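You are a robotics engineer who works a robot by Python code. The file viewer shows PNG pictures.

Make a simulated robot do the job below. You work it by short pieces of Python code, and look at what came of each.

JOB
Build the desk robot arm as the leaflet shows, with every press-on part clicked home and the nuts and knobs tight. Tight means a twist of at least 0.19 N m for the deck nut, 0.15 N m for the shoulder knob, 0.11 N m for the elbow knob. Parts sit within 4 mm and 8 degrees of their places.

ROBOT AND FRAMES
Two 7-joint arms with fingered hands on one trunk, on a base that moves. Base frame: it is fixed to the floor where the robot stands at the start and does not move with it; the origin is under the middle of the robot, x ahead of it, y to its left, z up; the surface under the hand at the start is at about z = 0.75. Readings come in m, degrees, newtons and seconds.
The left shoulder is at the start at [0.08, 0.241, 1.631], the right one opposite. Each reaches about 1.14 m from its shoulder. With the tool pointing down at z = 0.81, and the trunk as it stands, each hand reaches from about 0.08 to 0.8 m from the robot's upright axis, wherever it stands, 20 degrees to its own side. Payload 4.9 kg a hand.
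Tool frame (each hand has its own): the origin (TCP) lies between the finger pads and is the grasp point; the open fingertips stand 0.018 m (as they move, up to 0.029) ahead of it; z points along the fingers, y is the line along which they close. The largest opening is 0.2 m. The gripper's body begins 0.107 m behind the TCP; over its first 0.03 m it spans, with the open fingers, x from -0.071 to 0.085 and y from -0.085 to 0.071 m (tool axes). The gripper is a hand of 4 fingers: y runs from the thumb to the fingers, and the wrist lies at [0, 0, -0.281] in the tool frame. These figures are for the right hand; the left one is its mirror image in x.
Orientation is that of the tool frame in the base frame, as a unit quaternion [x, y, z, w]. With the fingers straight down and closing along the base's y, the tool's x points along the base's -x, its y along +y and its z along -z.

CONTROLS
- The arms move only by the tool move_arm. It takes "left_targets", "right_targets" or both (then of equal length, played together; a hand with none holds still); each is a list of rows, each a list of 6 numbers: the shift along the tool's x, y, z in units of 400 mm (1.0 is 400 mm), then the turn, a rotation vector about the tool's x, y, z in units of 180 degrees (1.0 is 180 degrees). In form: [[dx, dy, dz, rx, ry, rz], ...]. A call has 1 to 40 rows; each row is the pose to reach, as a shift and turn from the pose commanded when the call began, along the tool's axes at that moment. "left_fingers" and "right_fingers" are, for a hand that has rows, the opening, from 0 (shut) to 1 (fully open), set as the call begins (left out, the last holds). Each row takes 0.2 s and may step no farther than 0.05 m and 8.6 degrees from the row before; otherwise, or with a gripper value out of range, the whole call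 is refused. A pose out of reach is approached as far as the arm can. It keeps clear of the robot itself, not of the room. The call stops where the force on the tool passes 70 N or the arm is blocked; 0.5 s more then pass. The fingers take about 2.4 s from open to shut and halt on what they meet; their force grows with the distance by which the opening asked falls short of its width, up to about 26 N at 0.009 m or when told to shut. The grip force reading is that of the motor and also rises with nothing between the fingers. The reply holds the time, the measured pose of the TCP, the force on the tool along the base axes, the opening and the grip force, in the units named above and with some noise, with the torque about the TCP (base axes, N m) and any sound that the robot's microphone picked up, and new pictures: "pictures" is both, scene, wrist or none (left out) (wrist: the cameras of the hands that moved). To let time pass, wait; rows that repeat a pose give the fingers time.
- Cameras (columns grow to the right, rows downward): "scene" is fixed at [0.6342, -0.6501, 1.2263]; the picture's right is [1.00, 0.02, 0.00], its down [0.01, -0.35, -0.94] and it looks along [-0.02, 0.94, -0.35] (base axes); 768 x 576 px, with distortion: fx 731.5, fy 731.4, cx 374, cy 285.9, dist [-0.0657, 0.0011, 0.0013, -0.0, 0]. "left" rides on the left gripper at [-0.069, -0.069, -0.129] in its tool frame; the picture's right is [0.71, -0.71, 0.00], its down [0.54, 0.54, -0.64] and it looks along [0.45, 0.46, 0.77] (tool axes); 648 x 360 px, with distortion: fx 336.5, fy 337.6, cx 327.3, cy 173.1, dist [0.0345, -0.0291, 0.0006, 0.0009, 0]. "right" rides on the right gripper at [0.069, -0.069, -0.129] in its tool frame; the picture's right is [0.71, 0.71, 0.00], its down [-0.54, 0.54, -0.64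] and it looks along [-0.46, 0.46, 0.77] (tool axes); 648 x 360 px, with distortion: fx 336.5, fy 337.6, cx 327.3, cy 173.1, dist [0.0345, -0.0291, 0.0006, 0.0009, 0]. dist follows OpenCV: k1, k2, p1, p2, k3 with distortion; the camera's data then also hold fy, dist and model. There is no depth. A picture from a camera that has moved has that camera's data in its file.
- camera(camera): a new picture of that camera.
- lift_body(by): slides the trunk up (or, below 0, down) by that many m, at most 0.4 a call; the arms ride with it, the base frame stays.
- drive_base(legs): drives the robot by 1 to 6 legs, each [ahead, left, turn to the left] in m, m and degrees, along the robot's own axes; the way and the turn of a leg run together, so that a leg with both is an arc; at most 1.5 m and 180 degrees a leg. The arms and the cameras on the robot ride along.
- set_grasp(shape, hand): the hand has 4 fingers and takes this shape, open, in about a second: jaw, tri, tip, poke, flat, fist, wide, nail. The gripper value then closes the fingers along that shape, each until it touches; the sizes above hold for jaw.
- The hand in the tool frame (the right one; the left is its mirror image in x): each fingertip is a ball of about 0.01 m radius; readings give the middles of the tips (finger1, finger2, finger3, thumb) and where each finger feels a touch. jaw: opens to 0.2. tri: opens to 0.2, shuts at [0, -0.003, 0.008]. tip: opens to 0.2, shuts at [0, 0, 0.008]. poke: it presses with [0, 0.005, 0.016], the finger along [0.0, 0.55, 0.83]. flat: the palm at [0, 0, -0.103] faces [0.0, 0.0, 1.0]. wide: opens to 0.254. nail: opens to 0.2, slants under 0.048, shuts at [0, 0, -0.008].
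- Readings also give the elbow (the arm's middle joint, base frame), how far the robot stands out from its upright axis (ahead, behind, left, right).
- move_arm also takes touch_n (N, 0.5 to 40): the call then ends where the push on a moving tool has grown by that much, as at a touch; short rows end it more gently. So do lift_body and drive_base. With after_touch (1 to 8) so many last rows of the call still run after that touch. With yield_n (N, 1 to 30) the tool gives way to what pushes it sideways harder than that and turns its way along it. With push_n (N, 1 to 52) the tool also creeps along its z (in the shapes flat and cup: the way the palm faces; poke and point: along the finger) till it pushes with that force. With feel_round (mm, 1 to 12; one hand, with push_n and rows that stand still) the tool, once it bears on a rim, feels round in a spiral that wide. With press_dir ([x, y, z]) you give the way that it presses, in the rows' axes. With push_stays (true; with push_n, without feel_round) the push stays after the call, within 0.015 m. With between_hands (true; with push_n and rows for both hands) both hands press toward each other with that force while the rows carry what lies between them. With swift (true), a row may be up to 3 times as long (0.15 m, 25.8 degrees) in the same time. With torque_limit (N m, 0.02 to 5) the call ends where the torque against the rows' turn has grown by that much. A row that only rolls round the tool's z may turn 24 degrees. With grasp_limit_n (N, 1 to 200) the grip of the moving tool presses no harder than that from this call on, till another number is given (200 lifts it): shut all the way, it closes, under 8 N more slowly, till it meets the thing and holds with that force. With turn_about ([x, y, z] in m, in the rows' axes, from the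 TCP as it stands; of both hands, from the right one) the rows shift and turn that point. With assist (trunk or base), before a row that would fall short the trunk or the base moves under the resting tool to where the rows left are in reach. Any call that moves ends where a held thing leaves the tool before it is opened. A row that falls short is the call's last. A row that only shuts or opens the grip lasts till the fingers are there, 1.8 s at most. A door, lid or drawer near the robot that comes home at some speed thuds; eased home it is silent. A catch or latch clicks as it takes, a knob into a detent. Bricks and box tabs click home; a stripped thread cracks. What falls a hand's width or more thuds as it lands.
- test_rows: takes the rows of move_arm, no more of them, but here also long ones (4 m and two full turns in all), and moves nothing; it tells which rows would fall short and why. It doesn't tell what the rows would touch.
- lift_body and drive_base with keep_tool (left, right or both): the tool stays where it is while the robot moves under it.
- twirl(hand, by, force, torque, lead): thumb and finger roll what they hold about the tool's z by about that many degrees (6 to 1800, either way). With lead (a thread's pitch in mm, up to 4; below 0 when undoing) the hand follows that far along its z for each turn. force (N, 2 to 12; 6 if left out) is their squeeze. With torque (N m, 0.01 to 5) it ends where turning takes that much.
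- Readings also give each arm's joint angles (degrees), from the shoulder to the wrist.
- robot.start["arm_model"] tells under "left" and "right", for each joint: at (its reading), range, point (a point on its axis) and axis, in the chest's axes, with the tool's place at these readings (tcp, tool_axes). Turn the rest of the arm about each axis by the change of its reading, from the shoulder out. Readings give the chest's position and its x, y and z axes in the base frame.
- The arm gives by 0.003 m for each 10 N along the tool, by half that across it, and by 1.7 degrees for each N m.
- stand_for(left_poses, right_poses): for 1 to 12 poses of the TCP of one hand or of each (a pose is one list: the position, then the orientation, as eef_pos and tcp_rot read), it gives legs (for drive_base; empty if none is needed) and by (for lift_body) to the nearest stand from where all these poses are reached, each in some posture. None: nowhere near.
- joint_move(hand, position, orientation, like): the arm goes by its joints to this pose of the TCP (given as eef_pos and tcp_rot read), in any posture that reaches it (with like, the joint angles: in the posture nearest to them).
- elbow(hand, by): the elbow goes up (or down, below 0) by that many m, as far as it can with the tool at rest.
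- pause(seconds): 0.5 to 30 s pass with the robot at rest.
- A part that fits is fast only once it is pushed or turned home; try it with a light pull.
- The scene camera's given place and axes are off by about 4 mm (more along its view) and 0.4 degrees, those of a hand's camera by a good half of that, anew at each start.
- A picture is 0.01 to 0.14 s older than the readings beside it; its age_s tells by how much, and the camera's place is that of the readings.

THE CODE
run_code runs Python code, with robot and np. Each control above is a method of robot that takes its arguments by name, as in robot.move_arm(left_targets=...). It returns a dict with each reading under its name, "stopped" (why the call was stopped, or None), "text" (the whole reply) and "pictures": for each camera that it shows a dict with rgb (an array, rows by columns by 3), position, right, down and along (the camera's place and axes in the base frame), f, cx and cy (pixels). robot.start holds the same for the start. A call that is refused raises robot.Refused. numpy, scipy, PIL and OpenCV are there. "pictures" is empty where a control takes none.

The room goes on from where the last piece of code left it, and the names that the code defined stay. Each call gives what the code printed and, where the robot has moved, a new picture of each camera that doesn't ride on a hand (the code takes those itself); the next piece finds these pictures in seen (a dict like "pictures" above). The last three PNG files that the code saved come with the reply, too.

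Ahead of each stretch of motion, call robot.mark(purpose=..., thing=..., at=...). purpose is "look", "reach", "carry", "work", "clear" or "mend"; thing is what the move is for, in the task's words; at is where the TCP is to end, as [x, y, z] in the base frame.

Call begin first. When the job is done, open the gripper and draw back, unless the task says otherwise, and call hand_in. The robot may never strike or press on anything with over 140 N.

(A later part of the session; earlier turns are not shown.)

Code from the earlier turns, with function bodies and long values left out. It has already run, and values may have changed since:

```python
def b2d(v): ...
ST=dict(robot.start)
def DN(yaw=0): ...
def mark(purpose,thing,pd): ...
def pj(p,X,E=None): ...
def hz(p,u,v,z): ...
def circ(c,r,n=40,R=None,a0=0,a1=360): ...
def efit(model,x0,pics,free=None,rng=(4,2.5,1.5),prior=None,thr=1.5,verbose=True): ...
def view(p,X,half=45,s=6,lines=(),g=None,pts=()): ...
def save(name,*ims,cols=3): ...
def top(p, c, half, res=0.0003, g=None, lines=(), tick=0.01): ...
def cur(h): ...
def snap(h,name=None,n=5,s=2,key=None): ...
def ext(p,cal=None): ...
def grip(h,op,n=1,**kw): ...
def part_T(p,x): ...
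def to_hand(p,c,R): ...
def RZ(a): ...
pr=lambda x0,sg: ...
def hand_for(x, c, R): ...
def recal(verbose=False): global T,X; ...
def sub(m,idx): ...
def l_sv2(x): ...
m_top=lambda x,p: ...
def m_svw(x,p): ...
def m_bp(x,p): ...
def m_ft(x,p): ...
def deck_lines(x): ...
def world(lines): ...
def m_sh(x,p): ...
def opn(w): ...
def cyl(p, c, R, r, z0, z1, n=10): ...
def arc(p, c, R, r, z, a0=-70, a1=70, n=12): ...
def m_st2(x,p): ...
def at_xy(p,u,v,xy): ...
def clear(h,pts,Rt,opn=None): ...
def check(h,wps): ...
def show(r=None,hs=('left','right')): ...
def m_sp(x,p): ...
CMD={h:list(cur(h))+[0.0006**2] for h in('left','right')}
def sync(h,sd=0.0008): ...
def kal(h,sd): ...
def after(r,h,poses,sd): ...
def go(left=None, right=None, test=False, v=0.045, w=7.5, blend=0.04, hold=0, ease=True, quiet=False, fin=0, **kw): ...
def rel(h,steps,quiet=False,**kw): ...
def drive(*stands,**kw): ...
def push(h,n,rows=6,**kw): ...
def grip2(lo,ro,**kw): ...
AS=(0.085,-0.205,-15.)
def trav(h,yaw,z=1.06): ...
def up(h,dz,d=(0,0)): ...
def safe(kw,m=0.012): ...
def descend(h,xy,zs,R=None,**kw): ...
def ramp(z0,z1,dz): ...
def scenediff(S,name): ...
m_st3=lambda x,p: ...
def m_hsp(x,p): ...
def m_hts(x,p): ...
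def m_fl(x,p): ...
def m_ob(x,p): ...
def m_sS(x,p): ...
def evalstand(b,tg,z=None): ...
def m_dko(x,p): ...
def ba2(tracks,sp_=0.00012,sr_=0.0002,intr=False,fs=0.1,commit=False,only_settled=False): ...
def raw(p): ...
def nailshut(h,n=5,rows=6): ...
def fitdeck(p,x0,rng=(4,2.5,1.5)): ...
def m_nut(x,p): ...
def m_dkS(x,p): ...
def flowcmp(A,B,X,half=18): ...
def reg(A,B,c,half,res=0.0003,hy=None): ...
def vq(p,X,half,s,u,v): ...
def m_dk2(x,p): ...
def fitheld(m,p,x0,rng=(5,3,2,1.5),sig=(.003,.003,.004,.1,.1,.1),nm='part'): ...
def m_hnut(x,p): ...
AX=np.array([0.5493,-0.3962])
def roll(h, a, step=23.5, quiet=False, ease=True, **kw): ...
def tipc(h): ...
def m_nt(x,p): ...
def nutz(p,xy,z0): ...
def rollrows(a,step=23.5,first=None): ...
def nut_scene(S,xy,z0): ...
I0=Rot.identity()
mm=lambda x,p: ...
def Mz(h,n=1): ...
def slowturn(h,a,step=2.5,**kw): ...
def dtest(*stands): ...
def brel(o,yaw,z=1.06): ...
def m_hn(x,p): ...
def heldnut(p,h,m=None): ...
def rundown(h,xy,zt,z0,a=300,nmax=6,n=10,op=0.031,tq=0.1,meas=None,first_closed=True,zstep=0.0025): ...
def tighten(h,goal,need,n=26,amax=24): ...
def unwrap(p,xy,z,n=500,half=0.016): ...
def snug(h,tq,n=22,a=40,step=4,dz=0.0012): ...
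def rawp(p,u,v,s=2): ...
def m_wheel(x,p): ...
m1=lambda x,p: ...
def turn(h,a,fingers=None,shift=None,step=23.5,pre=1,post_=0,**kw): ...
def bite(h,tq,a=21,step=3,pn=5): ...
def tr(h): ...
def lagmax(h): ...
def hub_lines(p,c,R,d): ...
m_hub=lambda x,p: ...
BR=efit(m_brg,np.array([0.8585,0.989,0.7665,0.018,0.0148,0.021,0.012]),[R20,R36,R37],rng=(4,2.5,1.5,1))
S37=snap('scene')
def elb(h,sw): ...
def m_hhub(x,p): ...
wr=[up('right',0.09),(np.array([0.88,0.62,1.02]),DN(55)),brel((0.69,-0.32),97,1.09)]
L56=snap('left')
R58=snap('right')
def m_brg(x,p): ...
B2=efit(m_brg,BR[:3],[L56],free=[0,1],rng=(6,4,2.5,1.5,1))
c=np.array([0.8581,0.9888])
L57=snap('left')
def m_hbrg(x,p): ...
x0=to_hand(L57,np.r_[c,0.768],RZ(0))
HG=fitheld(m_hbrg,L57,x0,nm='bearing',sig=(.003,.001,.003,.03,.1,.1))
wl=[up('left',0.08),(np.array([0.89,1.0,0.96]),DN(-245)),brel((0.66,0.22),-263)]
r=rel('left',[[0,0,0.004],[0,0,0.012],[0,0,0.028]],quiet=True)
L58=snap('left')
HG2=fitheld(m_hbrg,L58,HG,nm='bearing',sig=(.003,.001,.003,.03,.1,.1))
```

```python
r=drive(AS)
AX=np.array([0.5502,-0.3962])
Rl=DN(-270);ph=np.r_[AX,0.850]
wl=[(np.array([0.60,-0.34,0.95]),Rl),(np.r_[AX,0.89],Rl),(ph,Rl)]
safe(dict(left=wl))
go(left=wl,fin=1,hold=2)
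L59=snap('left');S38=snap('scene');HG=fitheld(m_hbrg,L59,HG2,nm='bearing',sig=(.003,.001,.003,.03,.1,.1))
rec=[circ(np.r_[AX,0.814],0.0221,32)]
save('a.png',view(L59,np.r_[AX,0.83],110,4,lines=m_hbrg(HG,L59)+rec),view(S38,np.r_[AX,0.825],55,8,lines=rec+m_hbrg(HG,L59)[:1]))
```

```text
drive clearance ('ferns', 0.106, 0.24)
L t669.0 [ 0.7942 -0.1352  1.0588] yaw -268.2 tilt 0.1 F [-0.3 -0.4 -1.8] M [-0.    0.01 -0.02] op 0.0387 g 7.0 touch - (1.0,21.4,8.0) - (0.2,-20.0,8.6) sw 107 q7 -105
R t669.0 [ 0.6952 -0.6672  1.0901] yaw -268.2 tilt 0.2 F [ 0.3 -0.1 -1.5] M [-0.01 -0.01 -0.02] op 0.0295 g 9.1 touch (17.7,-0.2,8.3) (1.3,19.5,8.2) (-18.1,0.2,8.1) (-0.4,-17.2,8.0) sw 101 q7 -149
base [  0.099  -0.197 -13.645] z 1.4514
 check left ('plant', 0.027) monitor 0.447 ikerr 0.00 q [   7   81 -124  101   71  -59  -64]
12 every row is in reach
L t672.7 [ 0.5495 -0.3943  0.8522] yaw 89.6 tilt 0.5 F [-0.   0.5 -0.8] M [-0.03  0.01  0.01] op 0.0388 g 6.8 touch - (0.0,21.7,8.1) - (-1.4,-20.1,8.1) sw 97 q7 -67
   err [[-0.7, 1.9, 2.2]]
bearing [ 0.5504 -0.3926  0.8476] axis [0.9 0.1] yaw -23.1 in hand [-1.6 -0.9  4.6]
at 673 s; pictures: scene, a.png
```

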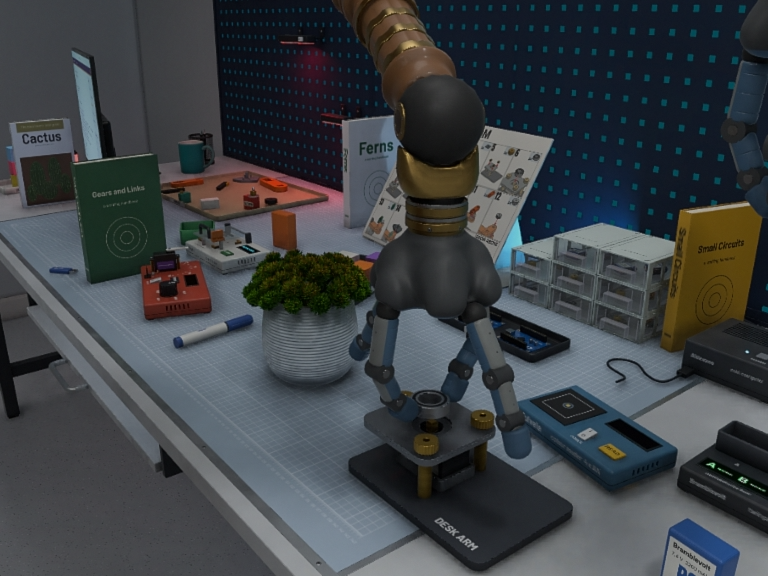

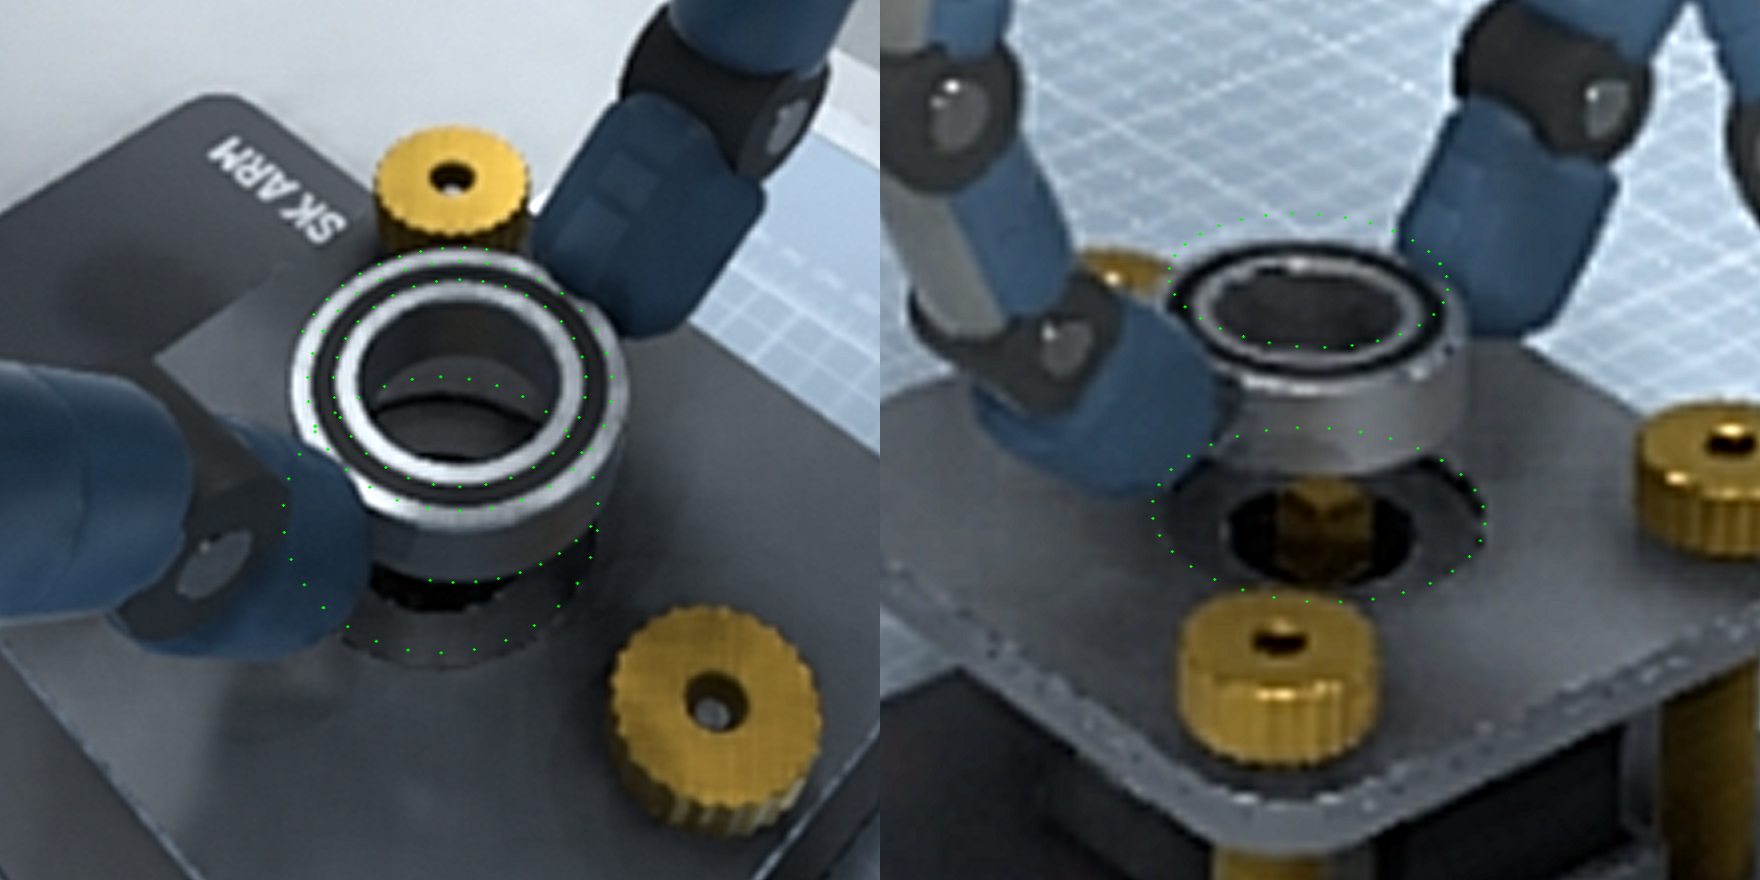

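```python
NUTS=np.array([[0.0,0.046],[0.039,-0.036],[-0.039,-0.036]])
def m_site(x,p,which=(0,1,2),recs=((-30,70),(160,200))):
    c=np.array(x[:3]);R=RZ(x[3]);L=[arc(p,c,I0,0.0221,0,a,b,12) for a,b in recs]
    for k in which:
        n=c+R.apply(np.r_[NUTS[k],0.013]);L+=[circ(n,0.0119,24),circ(n,0.0035,12)]
    return L
ms_=lambda x,p:m_site(x,p,(0,2))
xs=efit(ms_,np.r_[AX+0.0015,0.814,0.5],[L59],rng=(6,4,2.5,1.5))
xs2=efit(ms_,np.r_[xs[:2],0.814,xs[3]],[L59],free=[0,1,3],rng=(3,2,1.5))
xsc=efit(lambda x,p:m_site(x,p,(0,1,2),((0,360),)),np.r_[AX,0.814,0.5],[S37],free=[0,1,3],rng=(2,1.5,1))
T=np.array(ST['left_fingertips']);x0=HG2.copy();x0[:3]=[0,(T[1,1]+T[3,1])/2,0.007]
HG=fitheld(m_hbrg,L59,x0,nm='bearing',sig=(.003,.0002,.003,.03,.1,.1))
save('a.png',view(L59,np.r_[AX,0.83],110,4,lines=m_hbrg(HG,L59)+ms_(xs,L59)),view(S37,np.r_[AX,0.825],55,8,lines=m_site(xsc,S37,(0,1,2),((0,360),))))
print(CMD['left'][0],b2d(ST['left_eef_pos']),[snap('left')['tcp'][0].round(4) for i in range(3)])
```

```text
fit [ 0.5518 -0.395   0.814   0.0178] n 86/96 med 0.32 px
fit [ 0.5518 -0.395   0.814   0.0272] n 86/96 med 0.35 px
fit [ 0.5507 -0.3967  0.814  -0.1941] n 111/120 med 0.25 px
bearing [ 0.5504 -0.3926  0.8476] axis [0.8 0.1] yaw -23.0 in hand [-1.7 -0.9  4.6]
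[ 0.5498 -0.3949  0.8514] [ 0.5484 -0.3957  0.8517] [array([ 0.5495, -0.3943,  0.8522]), array([ 0.5495, -0.3943,  0.8522]), array([ 0.5495, -0.3943,  0.8522])]
at 673 s; pictures: a.png
```

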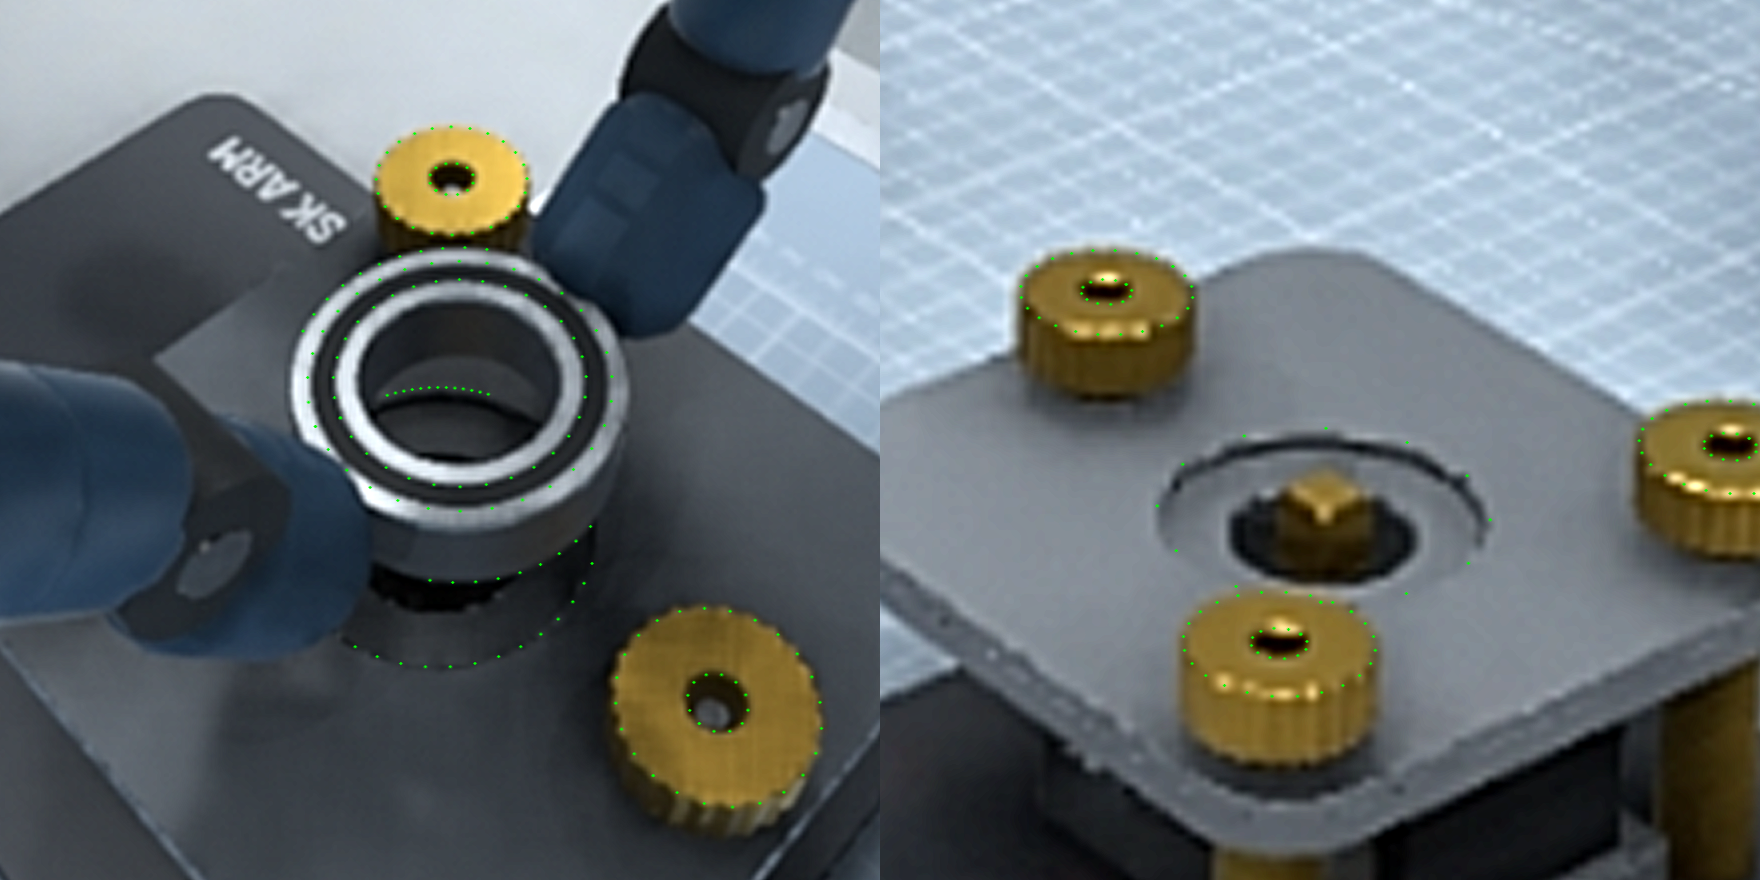

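```python
def onray(p,x,ty):  # slide an in-hand point along the camera ray to tool y=ty
    pt,Rt=p['tcp'];o=Rt.inv().apply(ext(p)[1]-pt);d=x[:3]-o;y=x.copy();y[:3]=o+d*(ty-o[1])/d[1];return y
xy=CMD['left'][0][:2]+[0.0026,-0.0005]
r=descend('left',xy,[0.847,0.843,0.840,0.838,0.838],R=DN(-270),touch_n=3)
L60=snap('left');S39=snap('scene')
xs=efit(ms_,xs2,[L60],free=[0,1,3],rng=(6,4,2.5,1.5))
T=np.array(ST['left_fingertips']);HGr=onray(L60,fitheld(m_hbrg,L60,HG,nm='bearing'),(T[1,1]+T[3,1])/2);cb=part_T(L60,HGr)[0];print(cb,(xs[:2]-cb[:2])*1e3)
save('a.png',view(L60,np.r_[AX,0.82],110,4,lines=ms_(xs,L60)),view(S39,np.r_[AX,0.82],45,10,lines=[circ(np.r_[xsc[:2],cb[2]],0.0183,24)]))
```

```text
L t674.2 [ 0.5528 -0.3954  0.8403] yaw -270.0 tilt 0.4 F [1.2 0.2 0.9] M [-0.05 -0.01  0.03] op 0.0388 g 7.1 touch - (-1.1,22.2,7.9) - (-1.3,-19.6,8.1) sw 98 q7 -67
fit [ 0.5514 -0.3957  0.814  -0.1544] n 87/96 med 0.34 px
bearing [ 0.5534 -0.394   0.8351] axis [ 0.9 -0.5] yaw -23.1 in hand [-1.4 -0.6  5.2]
[ 0.5521 -0.3952  0.8327] [-0.6503 -0.4831]
at 674 s; pictures: scene, a.png
```

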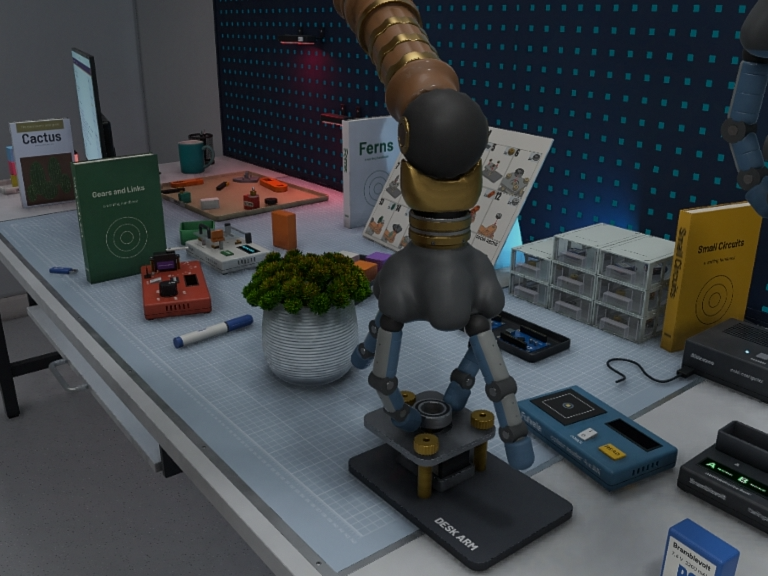

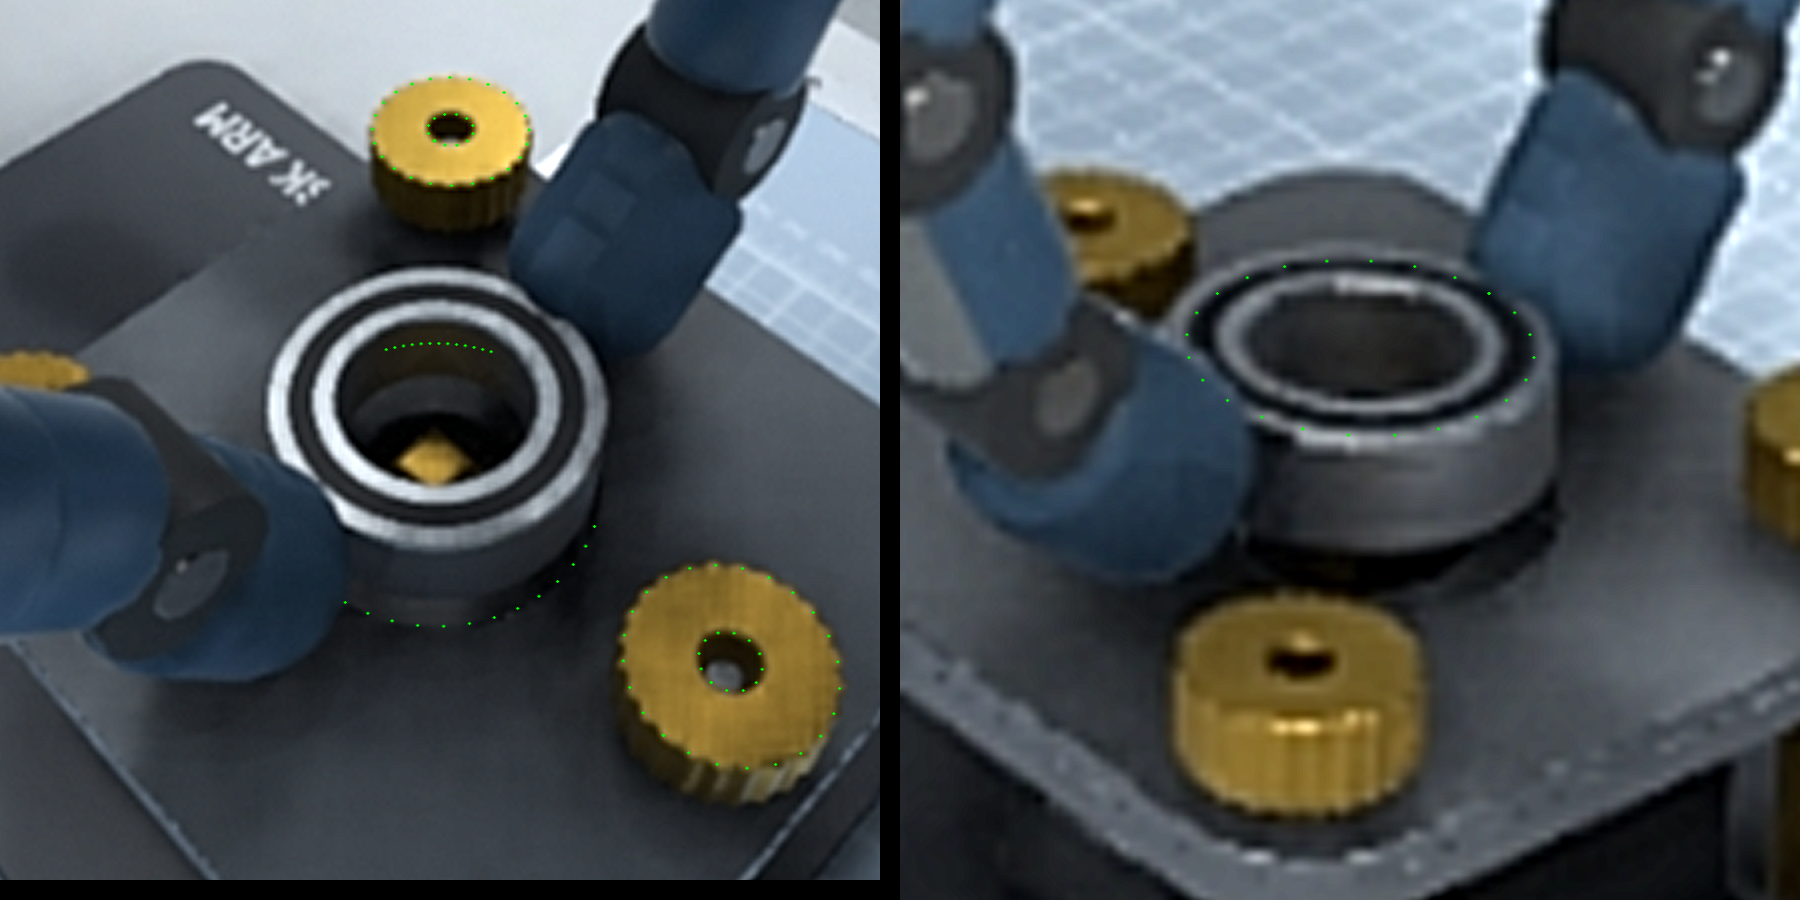

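```python
xy=CMD['left'][0][:2]+[-0.0005,-0.0004]
r=descend('left',xy,ramp(CMD['left'][0][2],0.829,0.0015),touch_n=2.5)
L61=snap('left')
r=grip('left',opn(0.049),n=1)
L62=snap('left');S40=snap('scene')
def brg_scene(S,z0):
    x=efit(m_brg,np.r_[xsc[:2],z0],[S],free=[0,2],rng=(3,2,1.5,1),verbose=False);return at_xy(S,*pj(S,x[None])[0],xsc[:2])
print(brg_scene(S40,0.824))
save('a.png',view(L61,np.r_[AX,0.82],90,3.5),view(L62,np.r_[AX,0.82],90,3.5),view(S40,np.r_[AX,0.82],40,8))
```

```text
STOPPED: stopped in row 6 (left hand): the force on the tool changed by as much as was asked; the commanded pose now lies on the row's line, as far along as the tool got
L t676.0 [ 0.5516 -0.3958  0.8339] yaw -269.9 tilt 0.4 F [-0.6  0.6  1.6] M [-0.    0.01  0.  ] op 0.0366 g 4.9 touch - (-0.1,22.1,9.7) - (0.0,-19.9,9.0) sw 98 q7 -67
STOPPED: stopped in row 1 (right hand): the held thing left the tool; the commanded pose is now the measured one
  * heard : thud
L t677.8 [ 0.5514 -0.3957  0.8342] yaw -269.8 tilt 0.4 F [-0.  -0.1  1.3] M [-0.   -0.05 -0.01] op 0.0483 g 0.1  sw 98 q7 -67
[ 0.5507 -0.3967  0.8237]
at 679 s; pictures: scene, a.png
```

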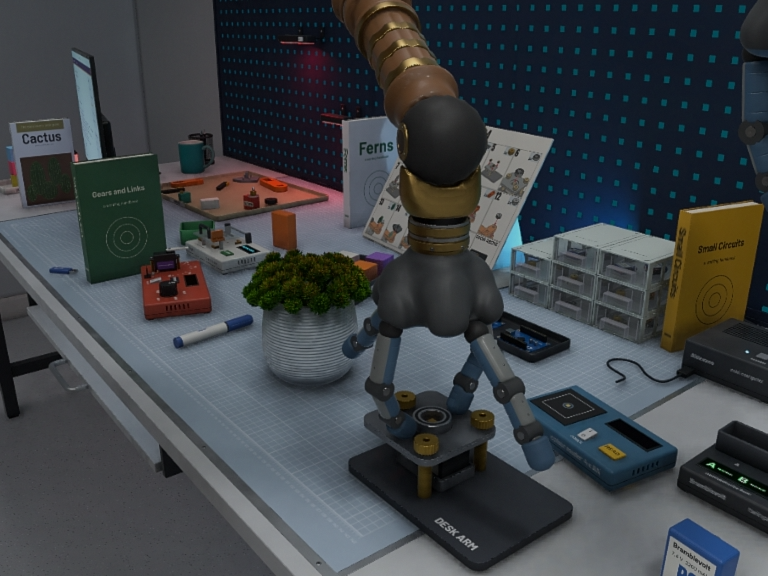

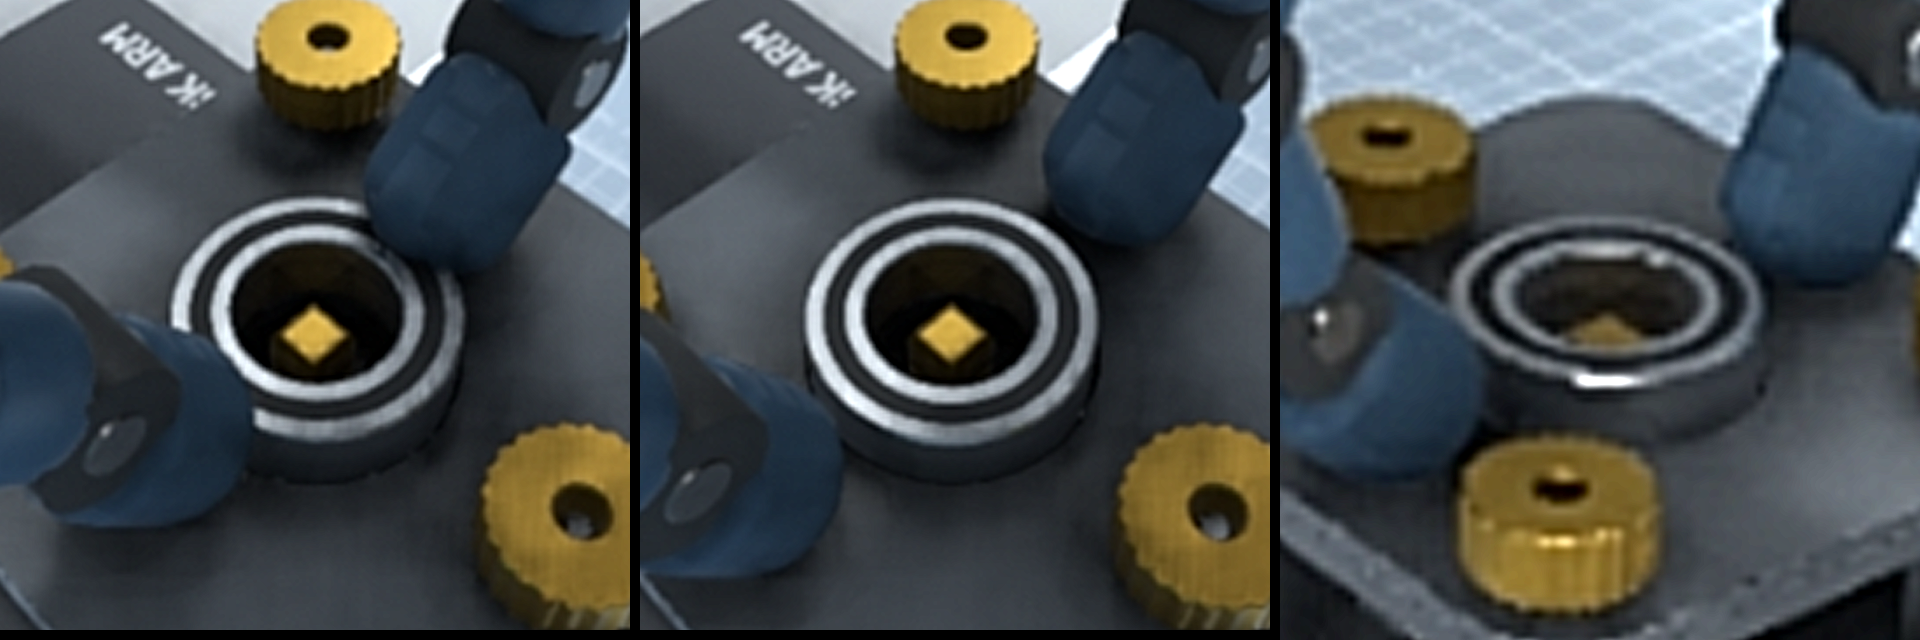

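```python
show(None,('right',));tr('right')
R59=snap('right','r.png');L63=snap('left','l.png');S41=snap('scene');scenediff(S41,'d.png')
```

```text
R t677.8 [ 0.695  -0.6676  1.0903] yaw -268.2 tilt 0.2 F [ 1.   0.8 -0.7] M [-0.01 -0.   -0.02] op 0.0141 g 0.1  sw 101 q7 -149
      r [16.6 16.8 17.  15.5] ang [0. 1. 1. 0.] z [8.1 7.7 7.6 7.7]
at 679 s; pictures: r.png, l.png, d.png
```

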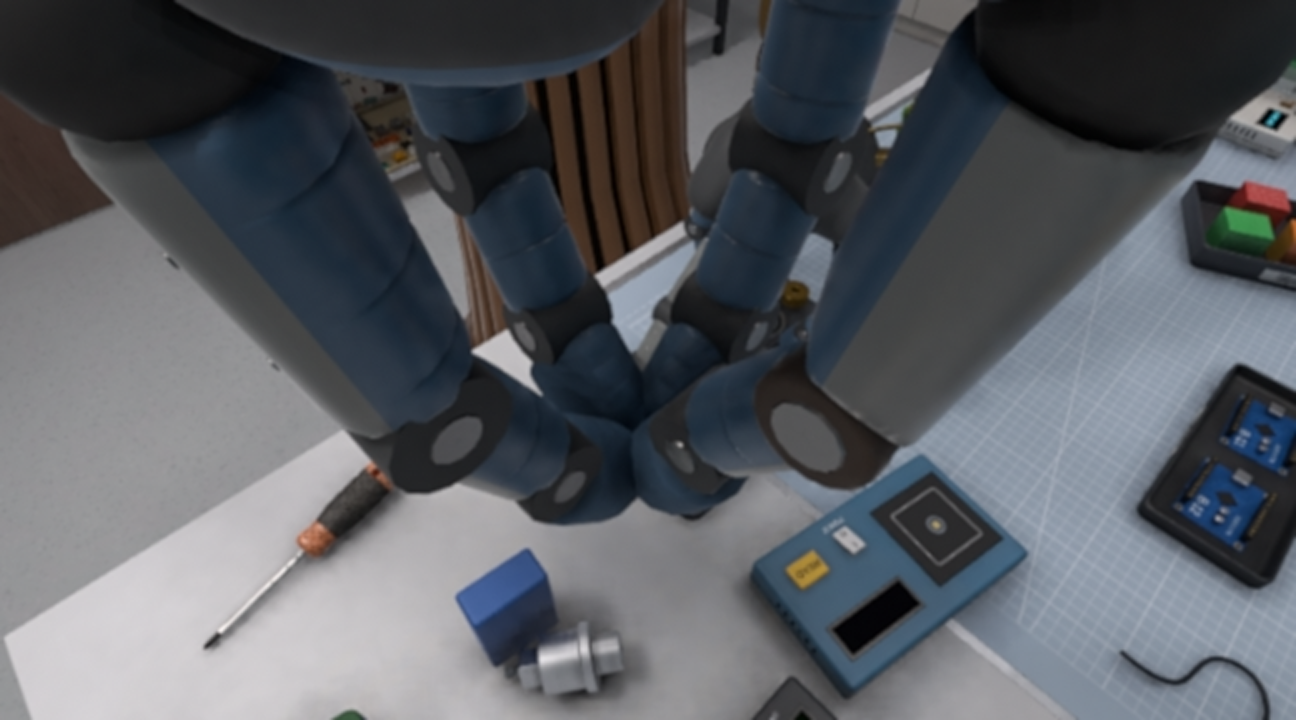

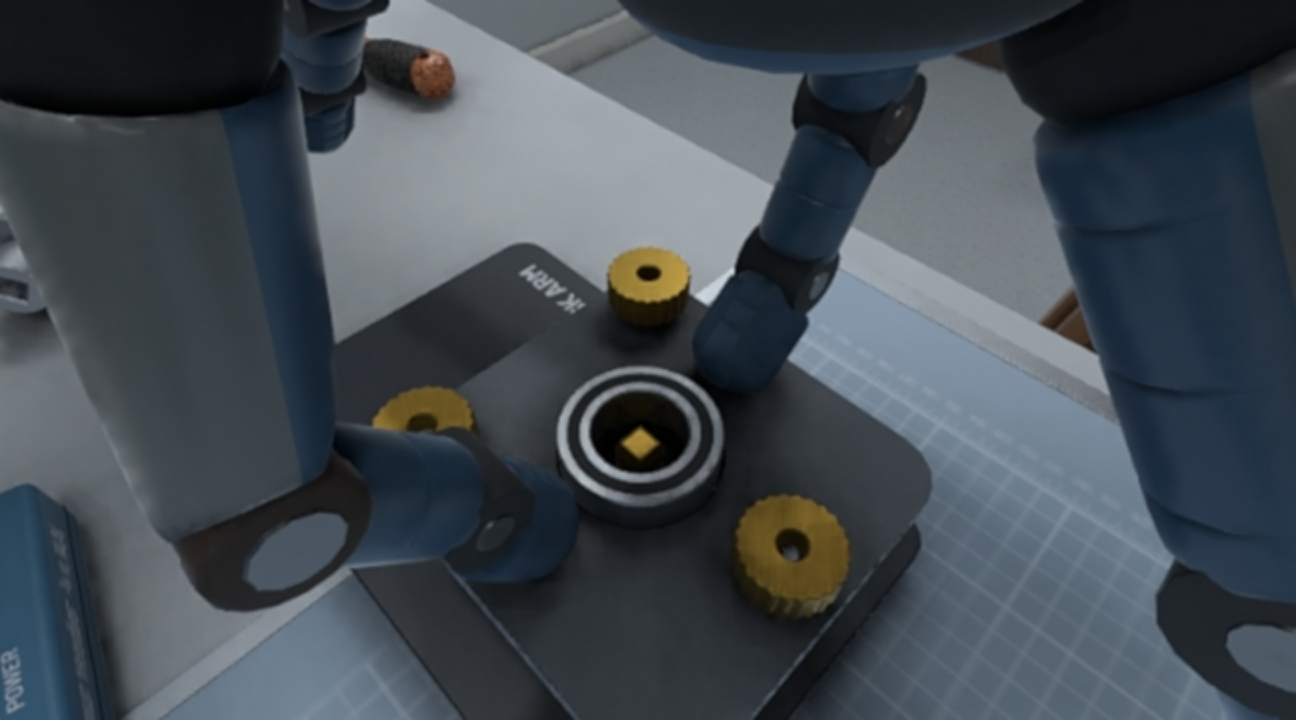

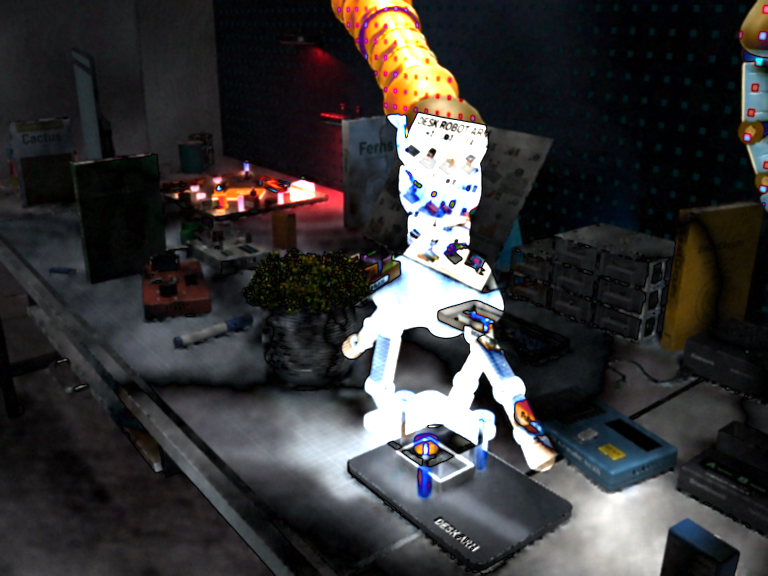

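```python
sync('left');AX=np.array([0.5511,-0.3960]);p=cur('left')[0]
mark('work','bearing',np.r_[AX,0.843])
r=rel('left',[[0,0,0.006],[0,0,0.016]],quiet=True)
r=descend('left',AX,[0.851,0.851,0.851,0.849,0.847,0.845,0.8435,0.842,0.8405],left_fingers=opn(0.0125),touch_n=3);tr('left')
r=push('left',30,rows=8);tr('left')
L64=snap('left');S42=snap('scene');print(brg_scene(S42,0.8235))
save('a.png',view(L64,np.r_[AX,0.82],90,3.5),view(S42,np.r_[AX,0.82],40,8))
```

```text
STOPPED: stopped in row 9 (left hand): the force on the tool changed by as much as was asked; the commanded pose now lies on the row's line, as far along as the tool got
L t681.8 [ 0.5523 -0.3977  0.8441] yaw -269.9 tilt 0.2 F [ 0.3 -0.4  2.3] M [-0.06 -0.01  0.  ] op 0.0122 g 0.1 touch - - - (2.0,-17.3,18.6) sw 98 q7 -66
      r [145.9  16.  146.2  15.2] ang [-0.  1. -0. -0.] z [-13.1   7.9 -13.4   8.5]
L t683.9 [ 0.5536 -0.3955  0.8429] yaw -269.7 tilt 0.8 F [ 4.4  1.8 25.1] M [-0.01 -0.41  0.  ] op 0.0128 g 0.1 touch - (4.9,14.6,17.0) - (1.2,-13.2,16.9) sw 97 q7 -66
   F now [ 4.2  5.1 32.5]
      r [145.9  14.1 146.2  12.2] ang [-0. -1. -0. -0.] z [-13.1   7.1 -13.4   6. ]
[ 0.5503 -0.3963  0.8225]
at 684 s; pictures: scene, a.png
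```

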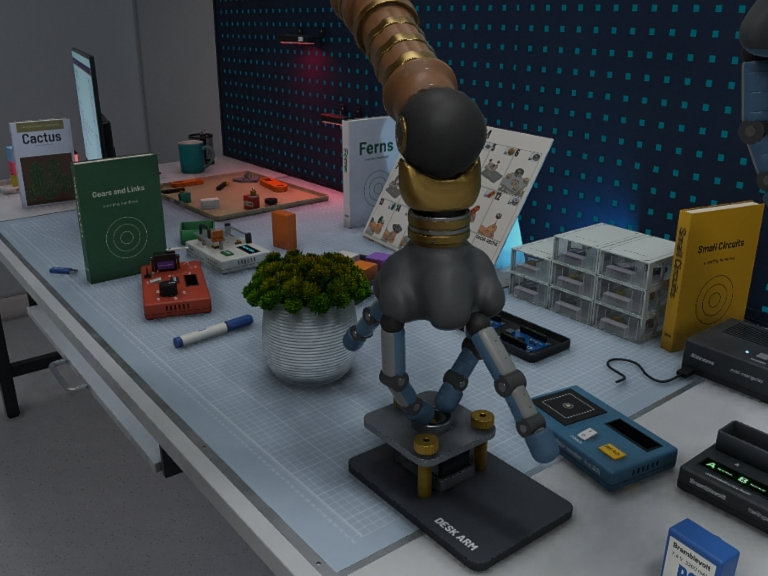

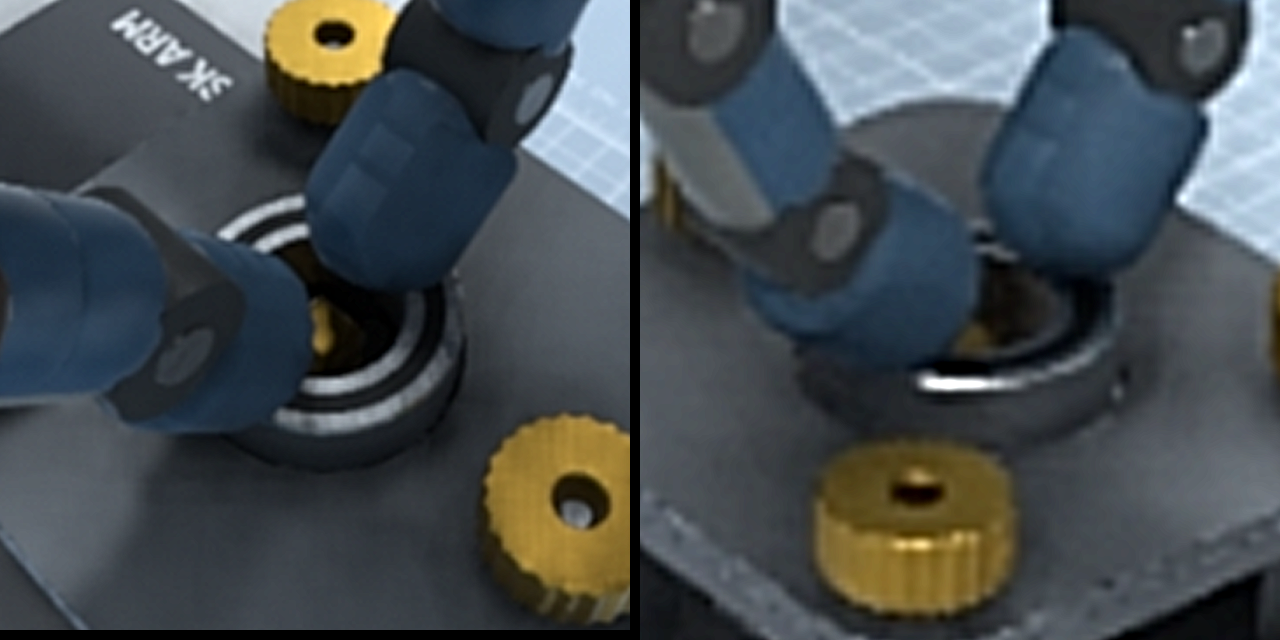

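```python
mark('clear','bearing',brel((0.66,0.22),-180)[0])
sync('left')
wl=[up('left',0.08),(np.array([0.60,-0.33,1.0]),DN(-245)),brel((0.66,0.22),-200)]
safe(dict(left=wl));go(left=wl)
R60=snap('right');S43=snap('scene');print(brg_scene(S43,0.8235))
q=hz(R60,*rawp(R60,575,660),0.77);print(q)
save('a.png',top(R60,(0.66,-0.70,0.765),0.25,0.0005,tick=0.02),view(R60,q,50,9.5))
```

```text
check left ('plant', 0.059) monitor 0.394 ikerr 0.00 q [  47   89 -103  105   85  -78  -38]
14 every row is in reach
L t687.2 [ 0.7915 -0.1415  1.0426] yaw -200.2 tilt 1.2 F [ 0.5 -0.3 -0.2] M [ 0.04  0.02 -0.02] op 0.0129 g 0.1  sw 99 q7 -38
   err [[-0.9, -3.1, -17.4]]
[ 0.5508 -0.3968  0.8237]
[ 0.6395 -0.6685  0.77  ]
at 687 s; pictures: scene, a.png
```

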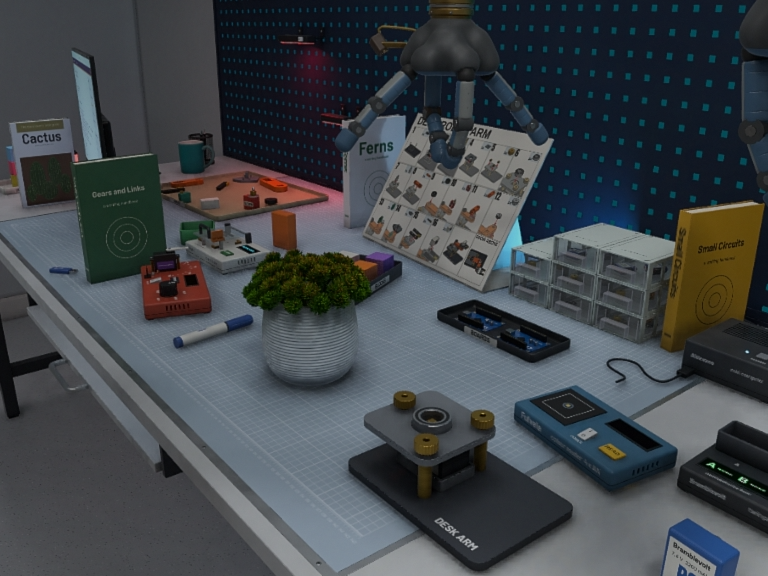

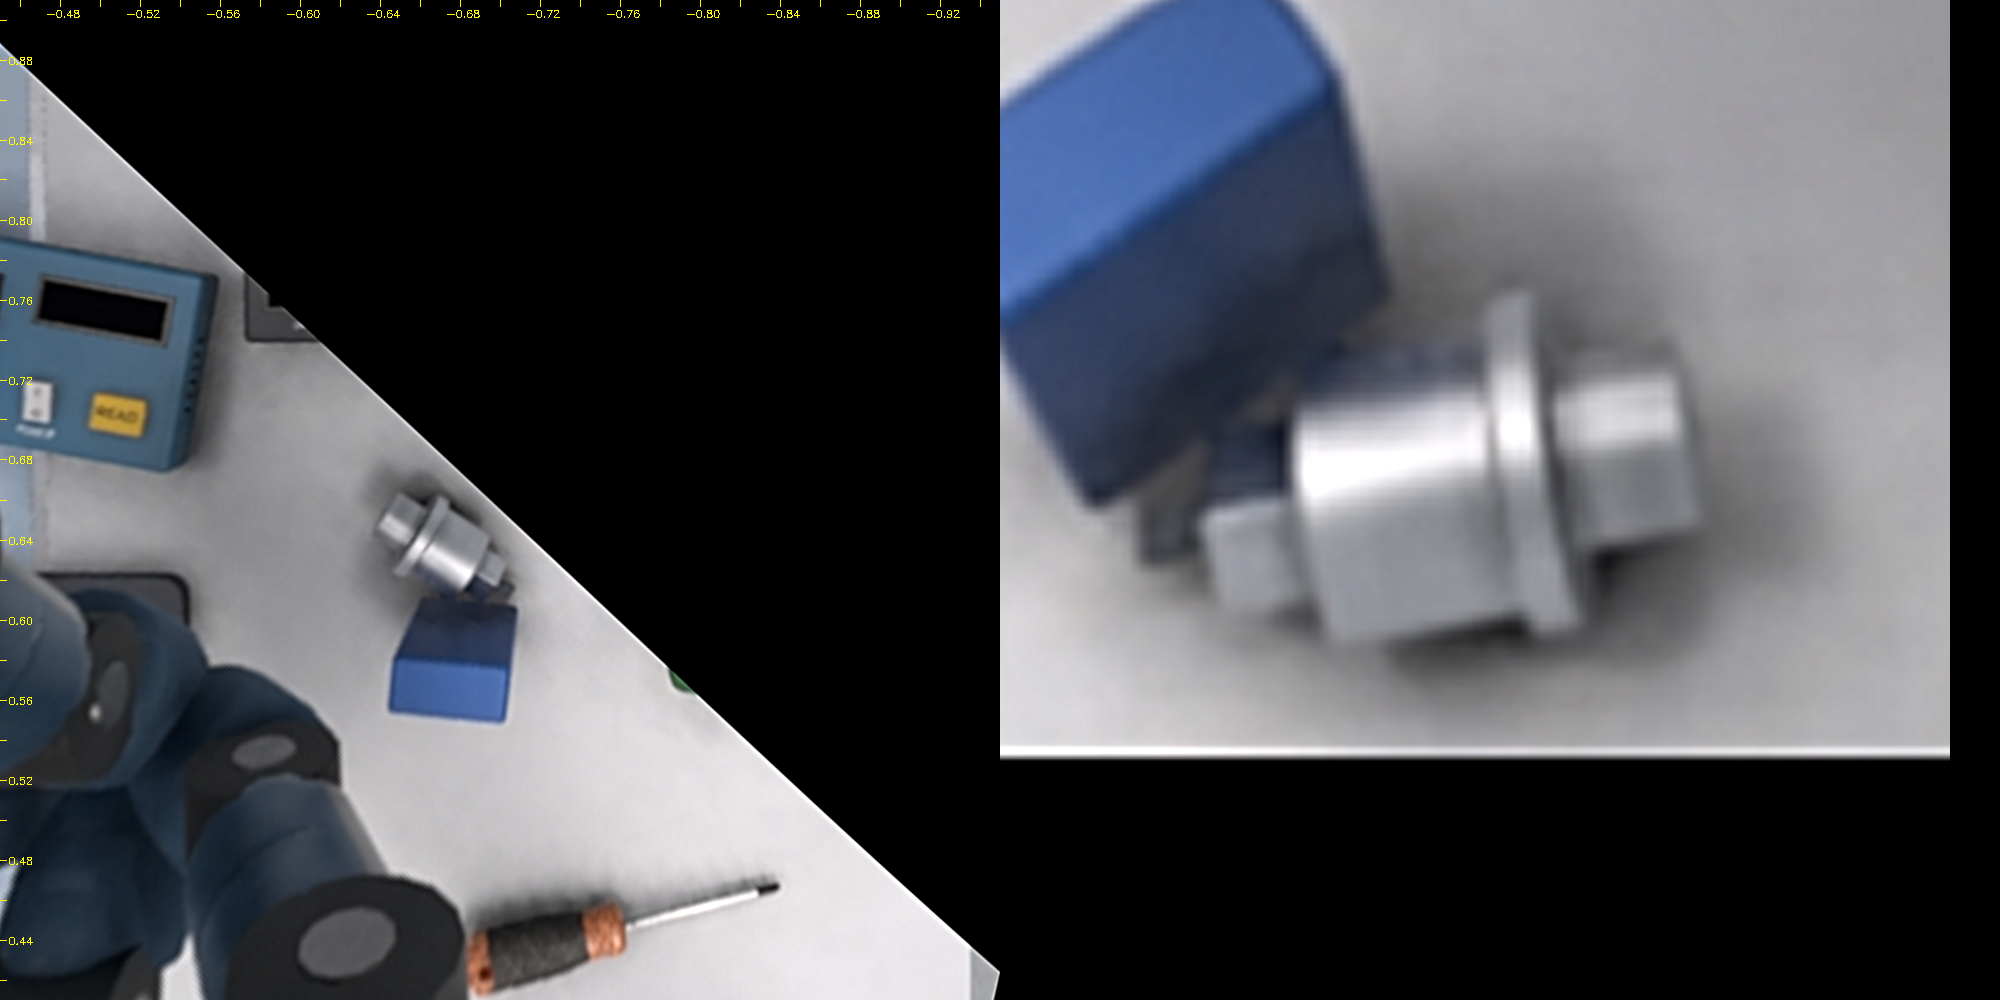

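```python
import inspect
import os
print(sorted(os.listdir('pics'))[-20:])
sync('left');sync('right');show()
S=snap('scene','s.png');R61=snap('right','r.png')
print(ST['right_joint angles'],ST['left_joint angles'])
```

```text
['990_scene.json', '990_scene.png', '991_scene.json', '991_scene.png', '992_scene.json', '992_scene.png', '993_scene.json', '993_scene.png', '994_scene.json', '994_scene.png', '995_scene.json', '995_scene.png', '996_scene.json', '996_scene.png', '997_right.json', '997_right.png', '998_right.json', '998_right.png', '999_right.json', '999_right.png']
L t687.2 [ 0.7915 -0.1415  1.0426] yaw -200.2 tilt 1.2 F [ 0.5 -0.3 -0.2] M [ 0.04  0.02 -0.02] op 0.0129 g 0.1  sw 99 q7 -38
R t687.2 [ 0.6964 -0.6662  1.0915] yaw -268.1 tilt 0.1 F [-0.9  1.  -0.2] M [ 0.02 -0.01 -0.01] op 0.0002 g 9.9  sw 101 q7 -149
[54.2, 94.0, -102.4, 101.1, 91.2, -77.0, -149.1] [46.4, 89.3, -104.8, 105.0, 86.2, -76.0, -37.6]
at 687 s; pictures: s.png, r.png
```

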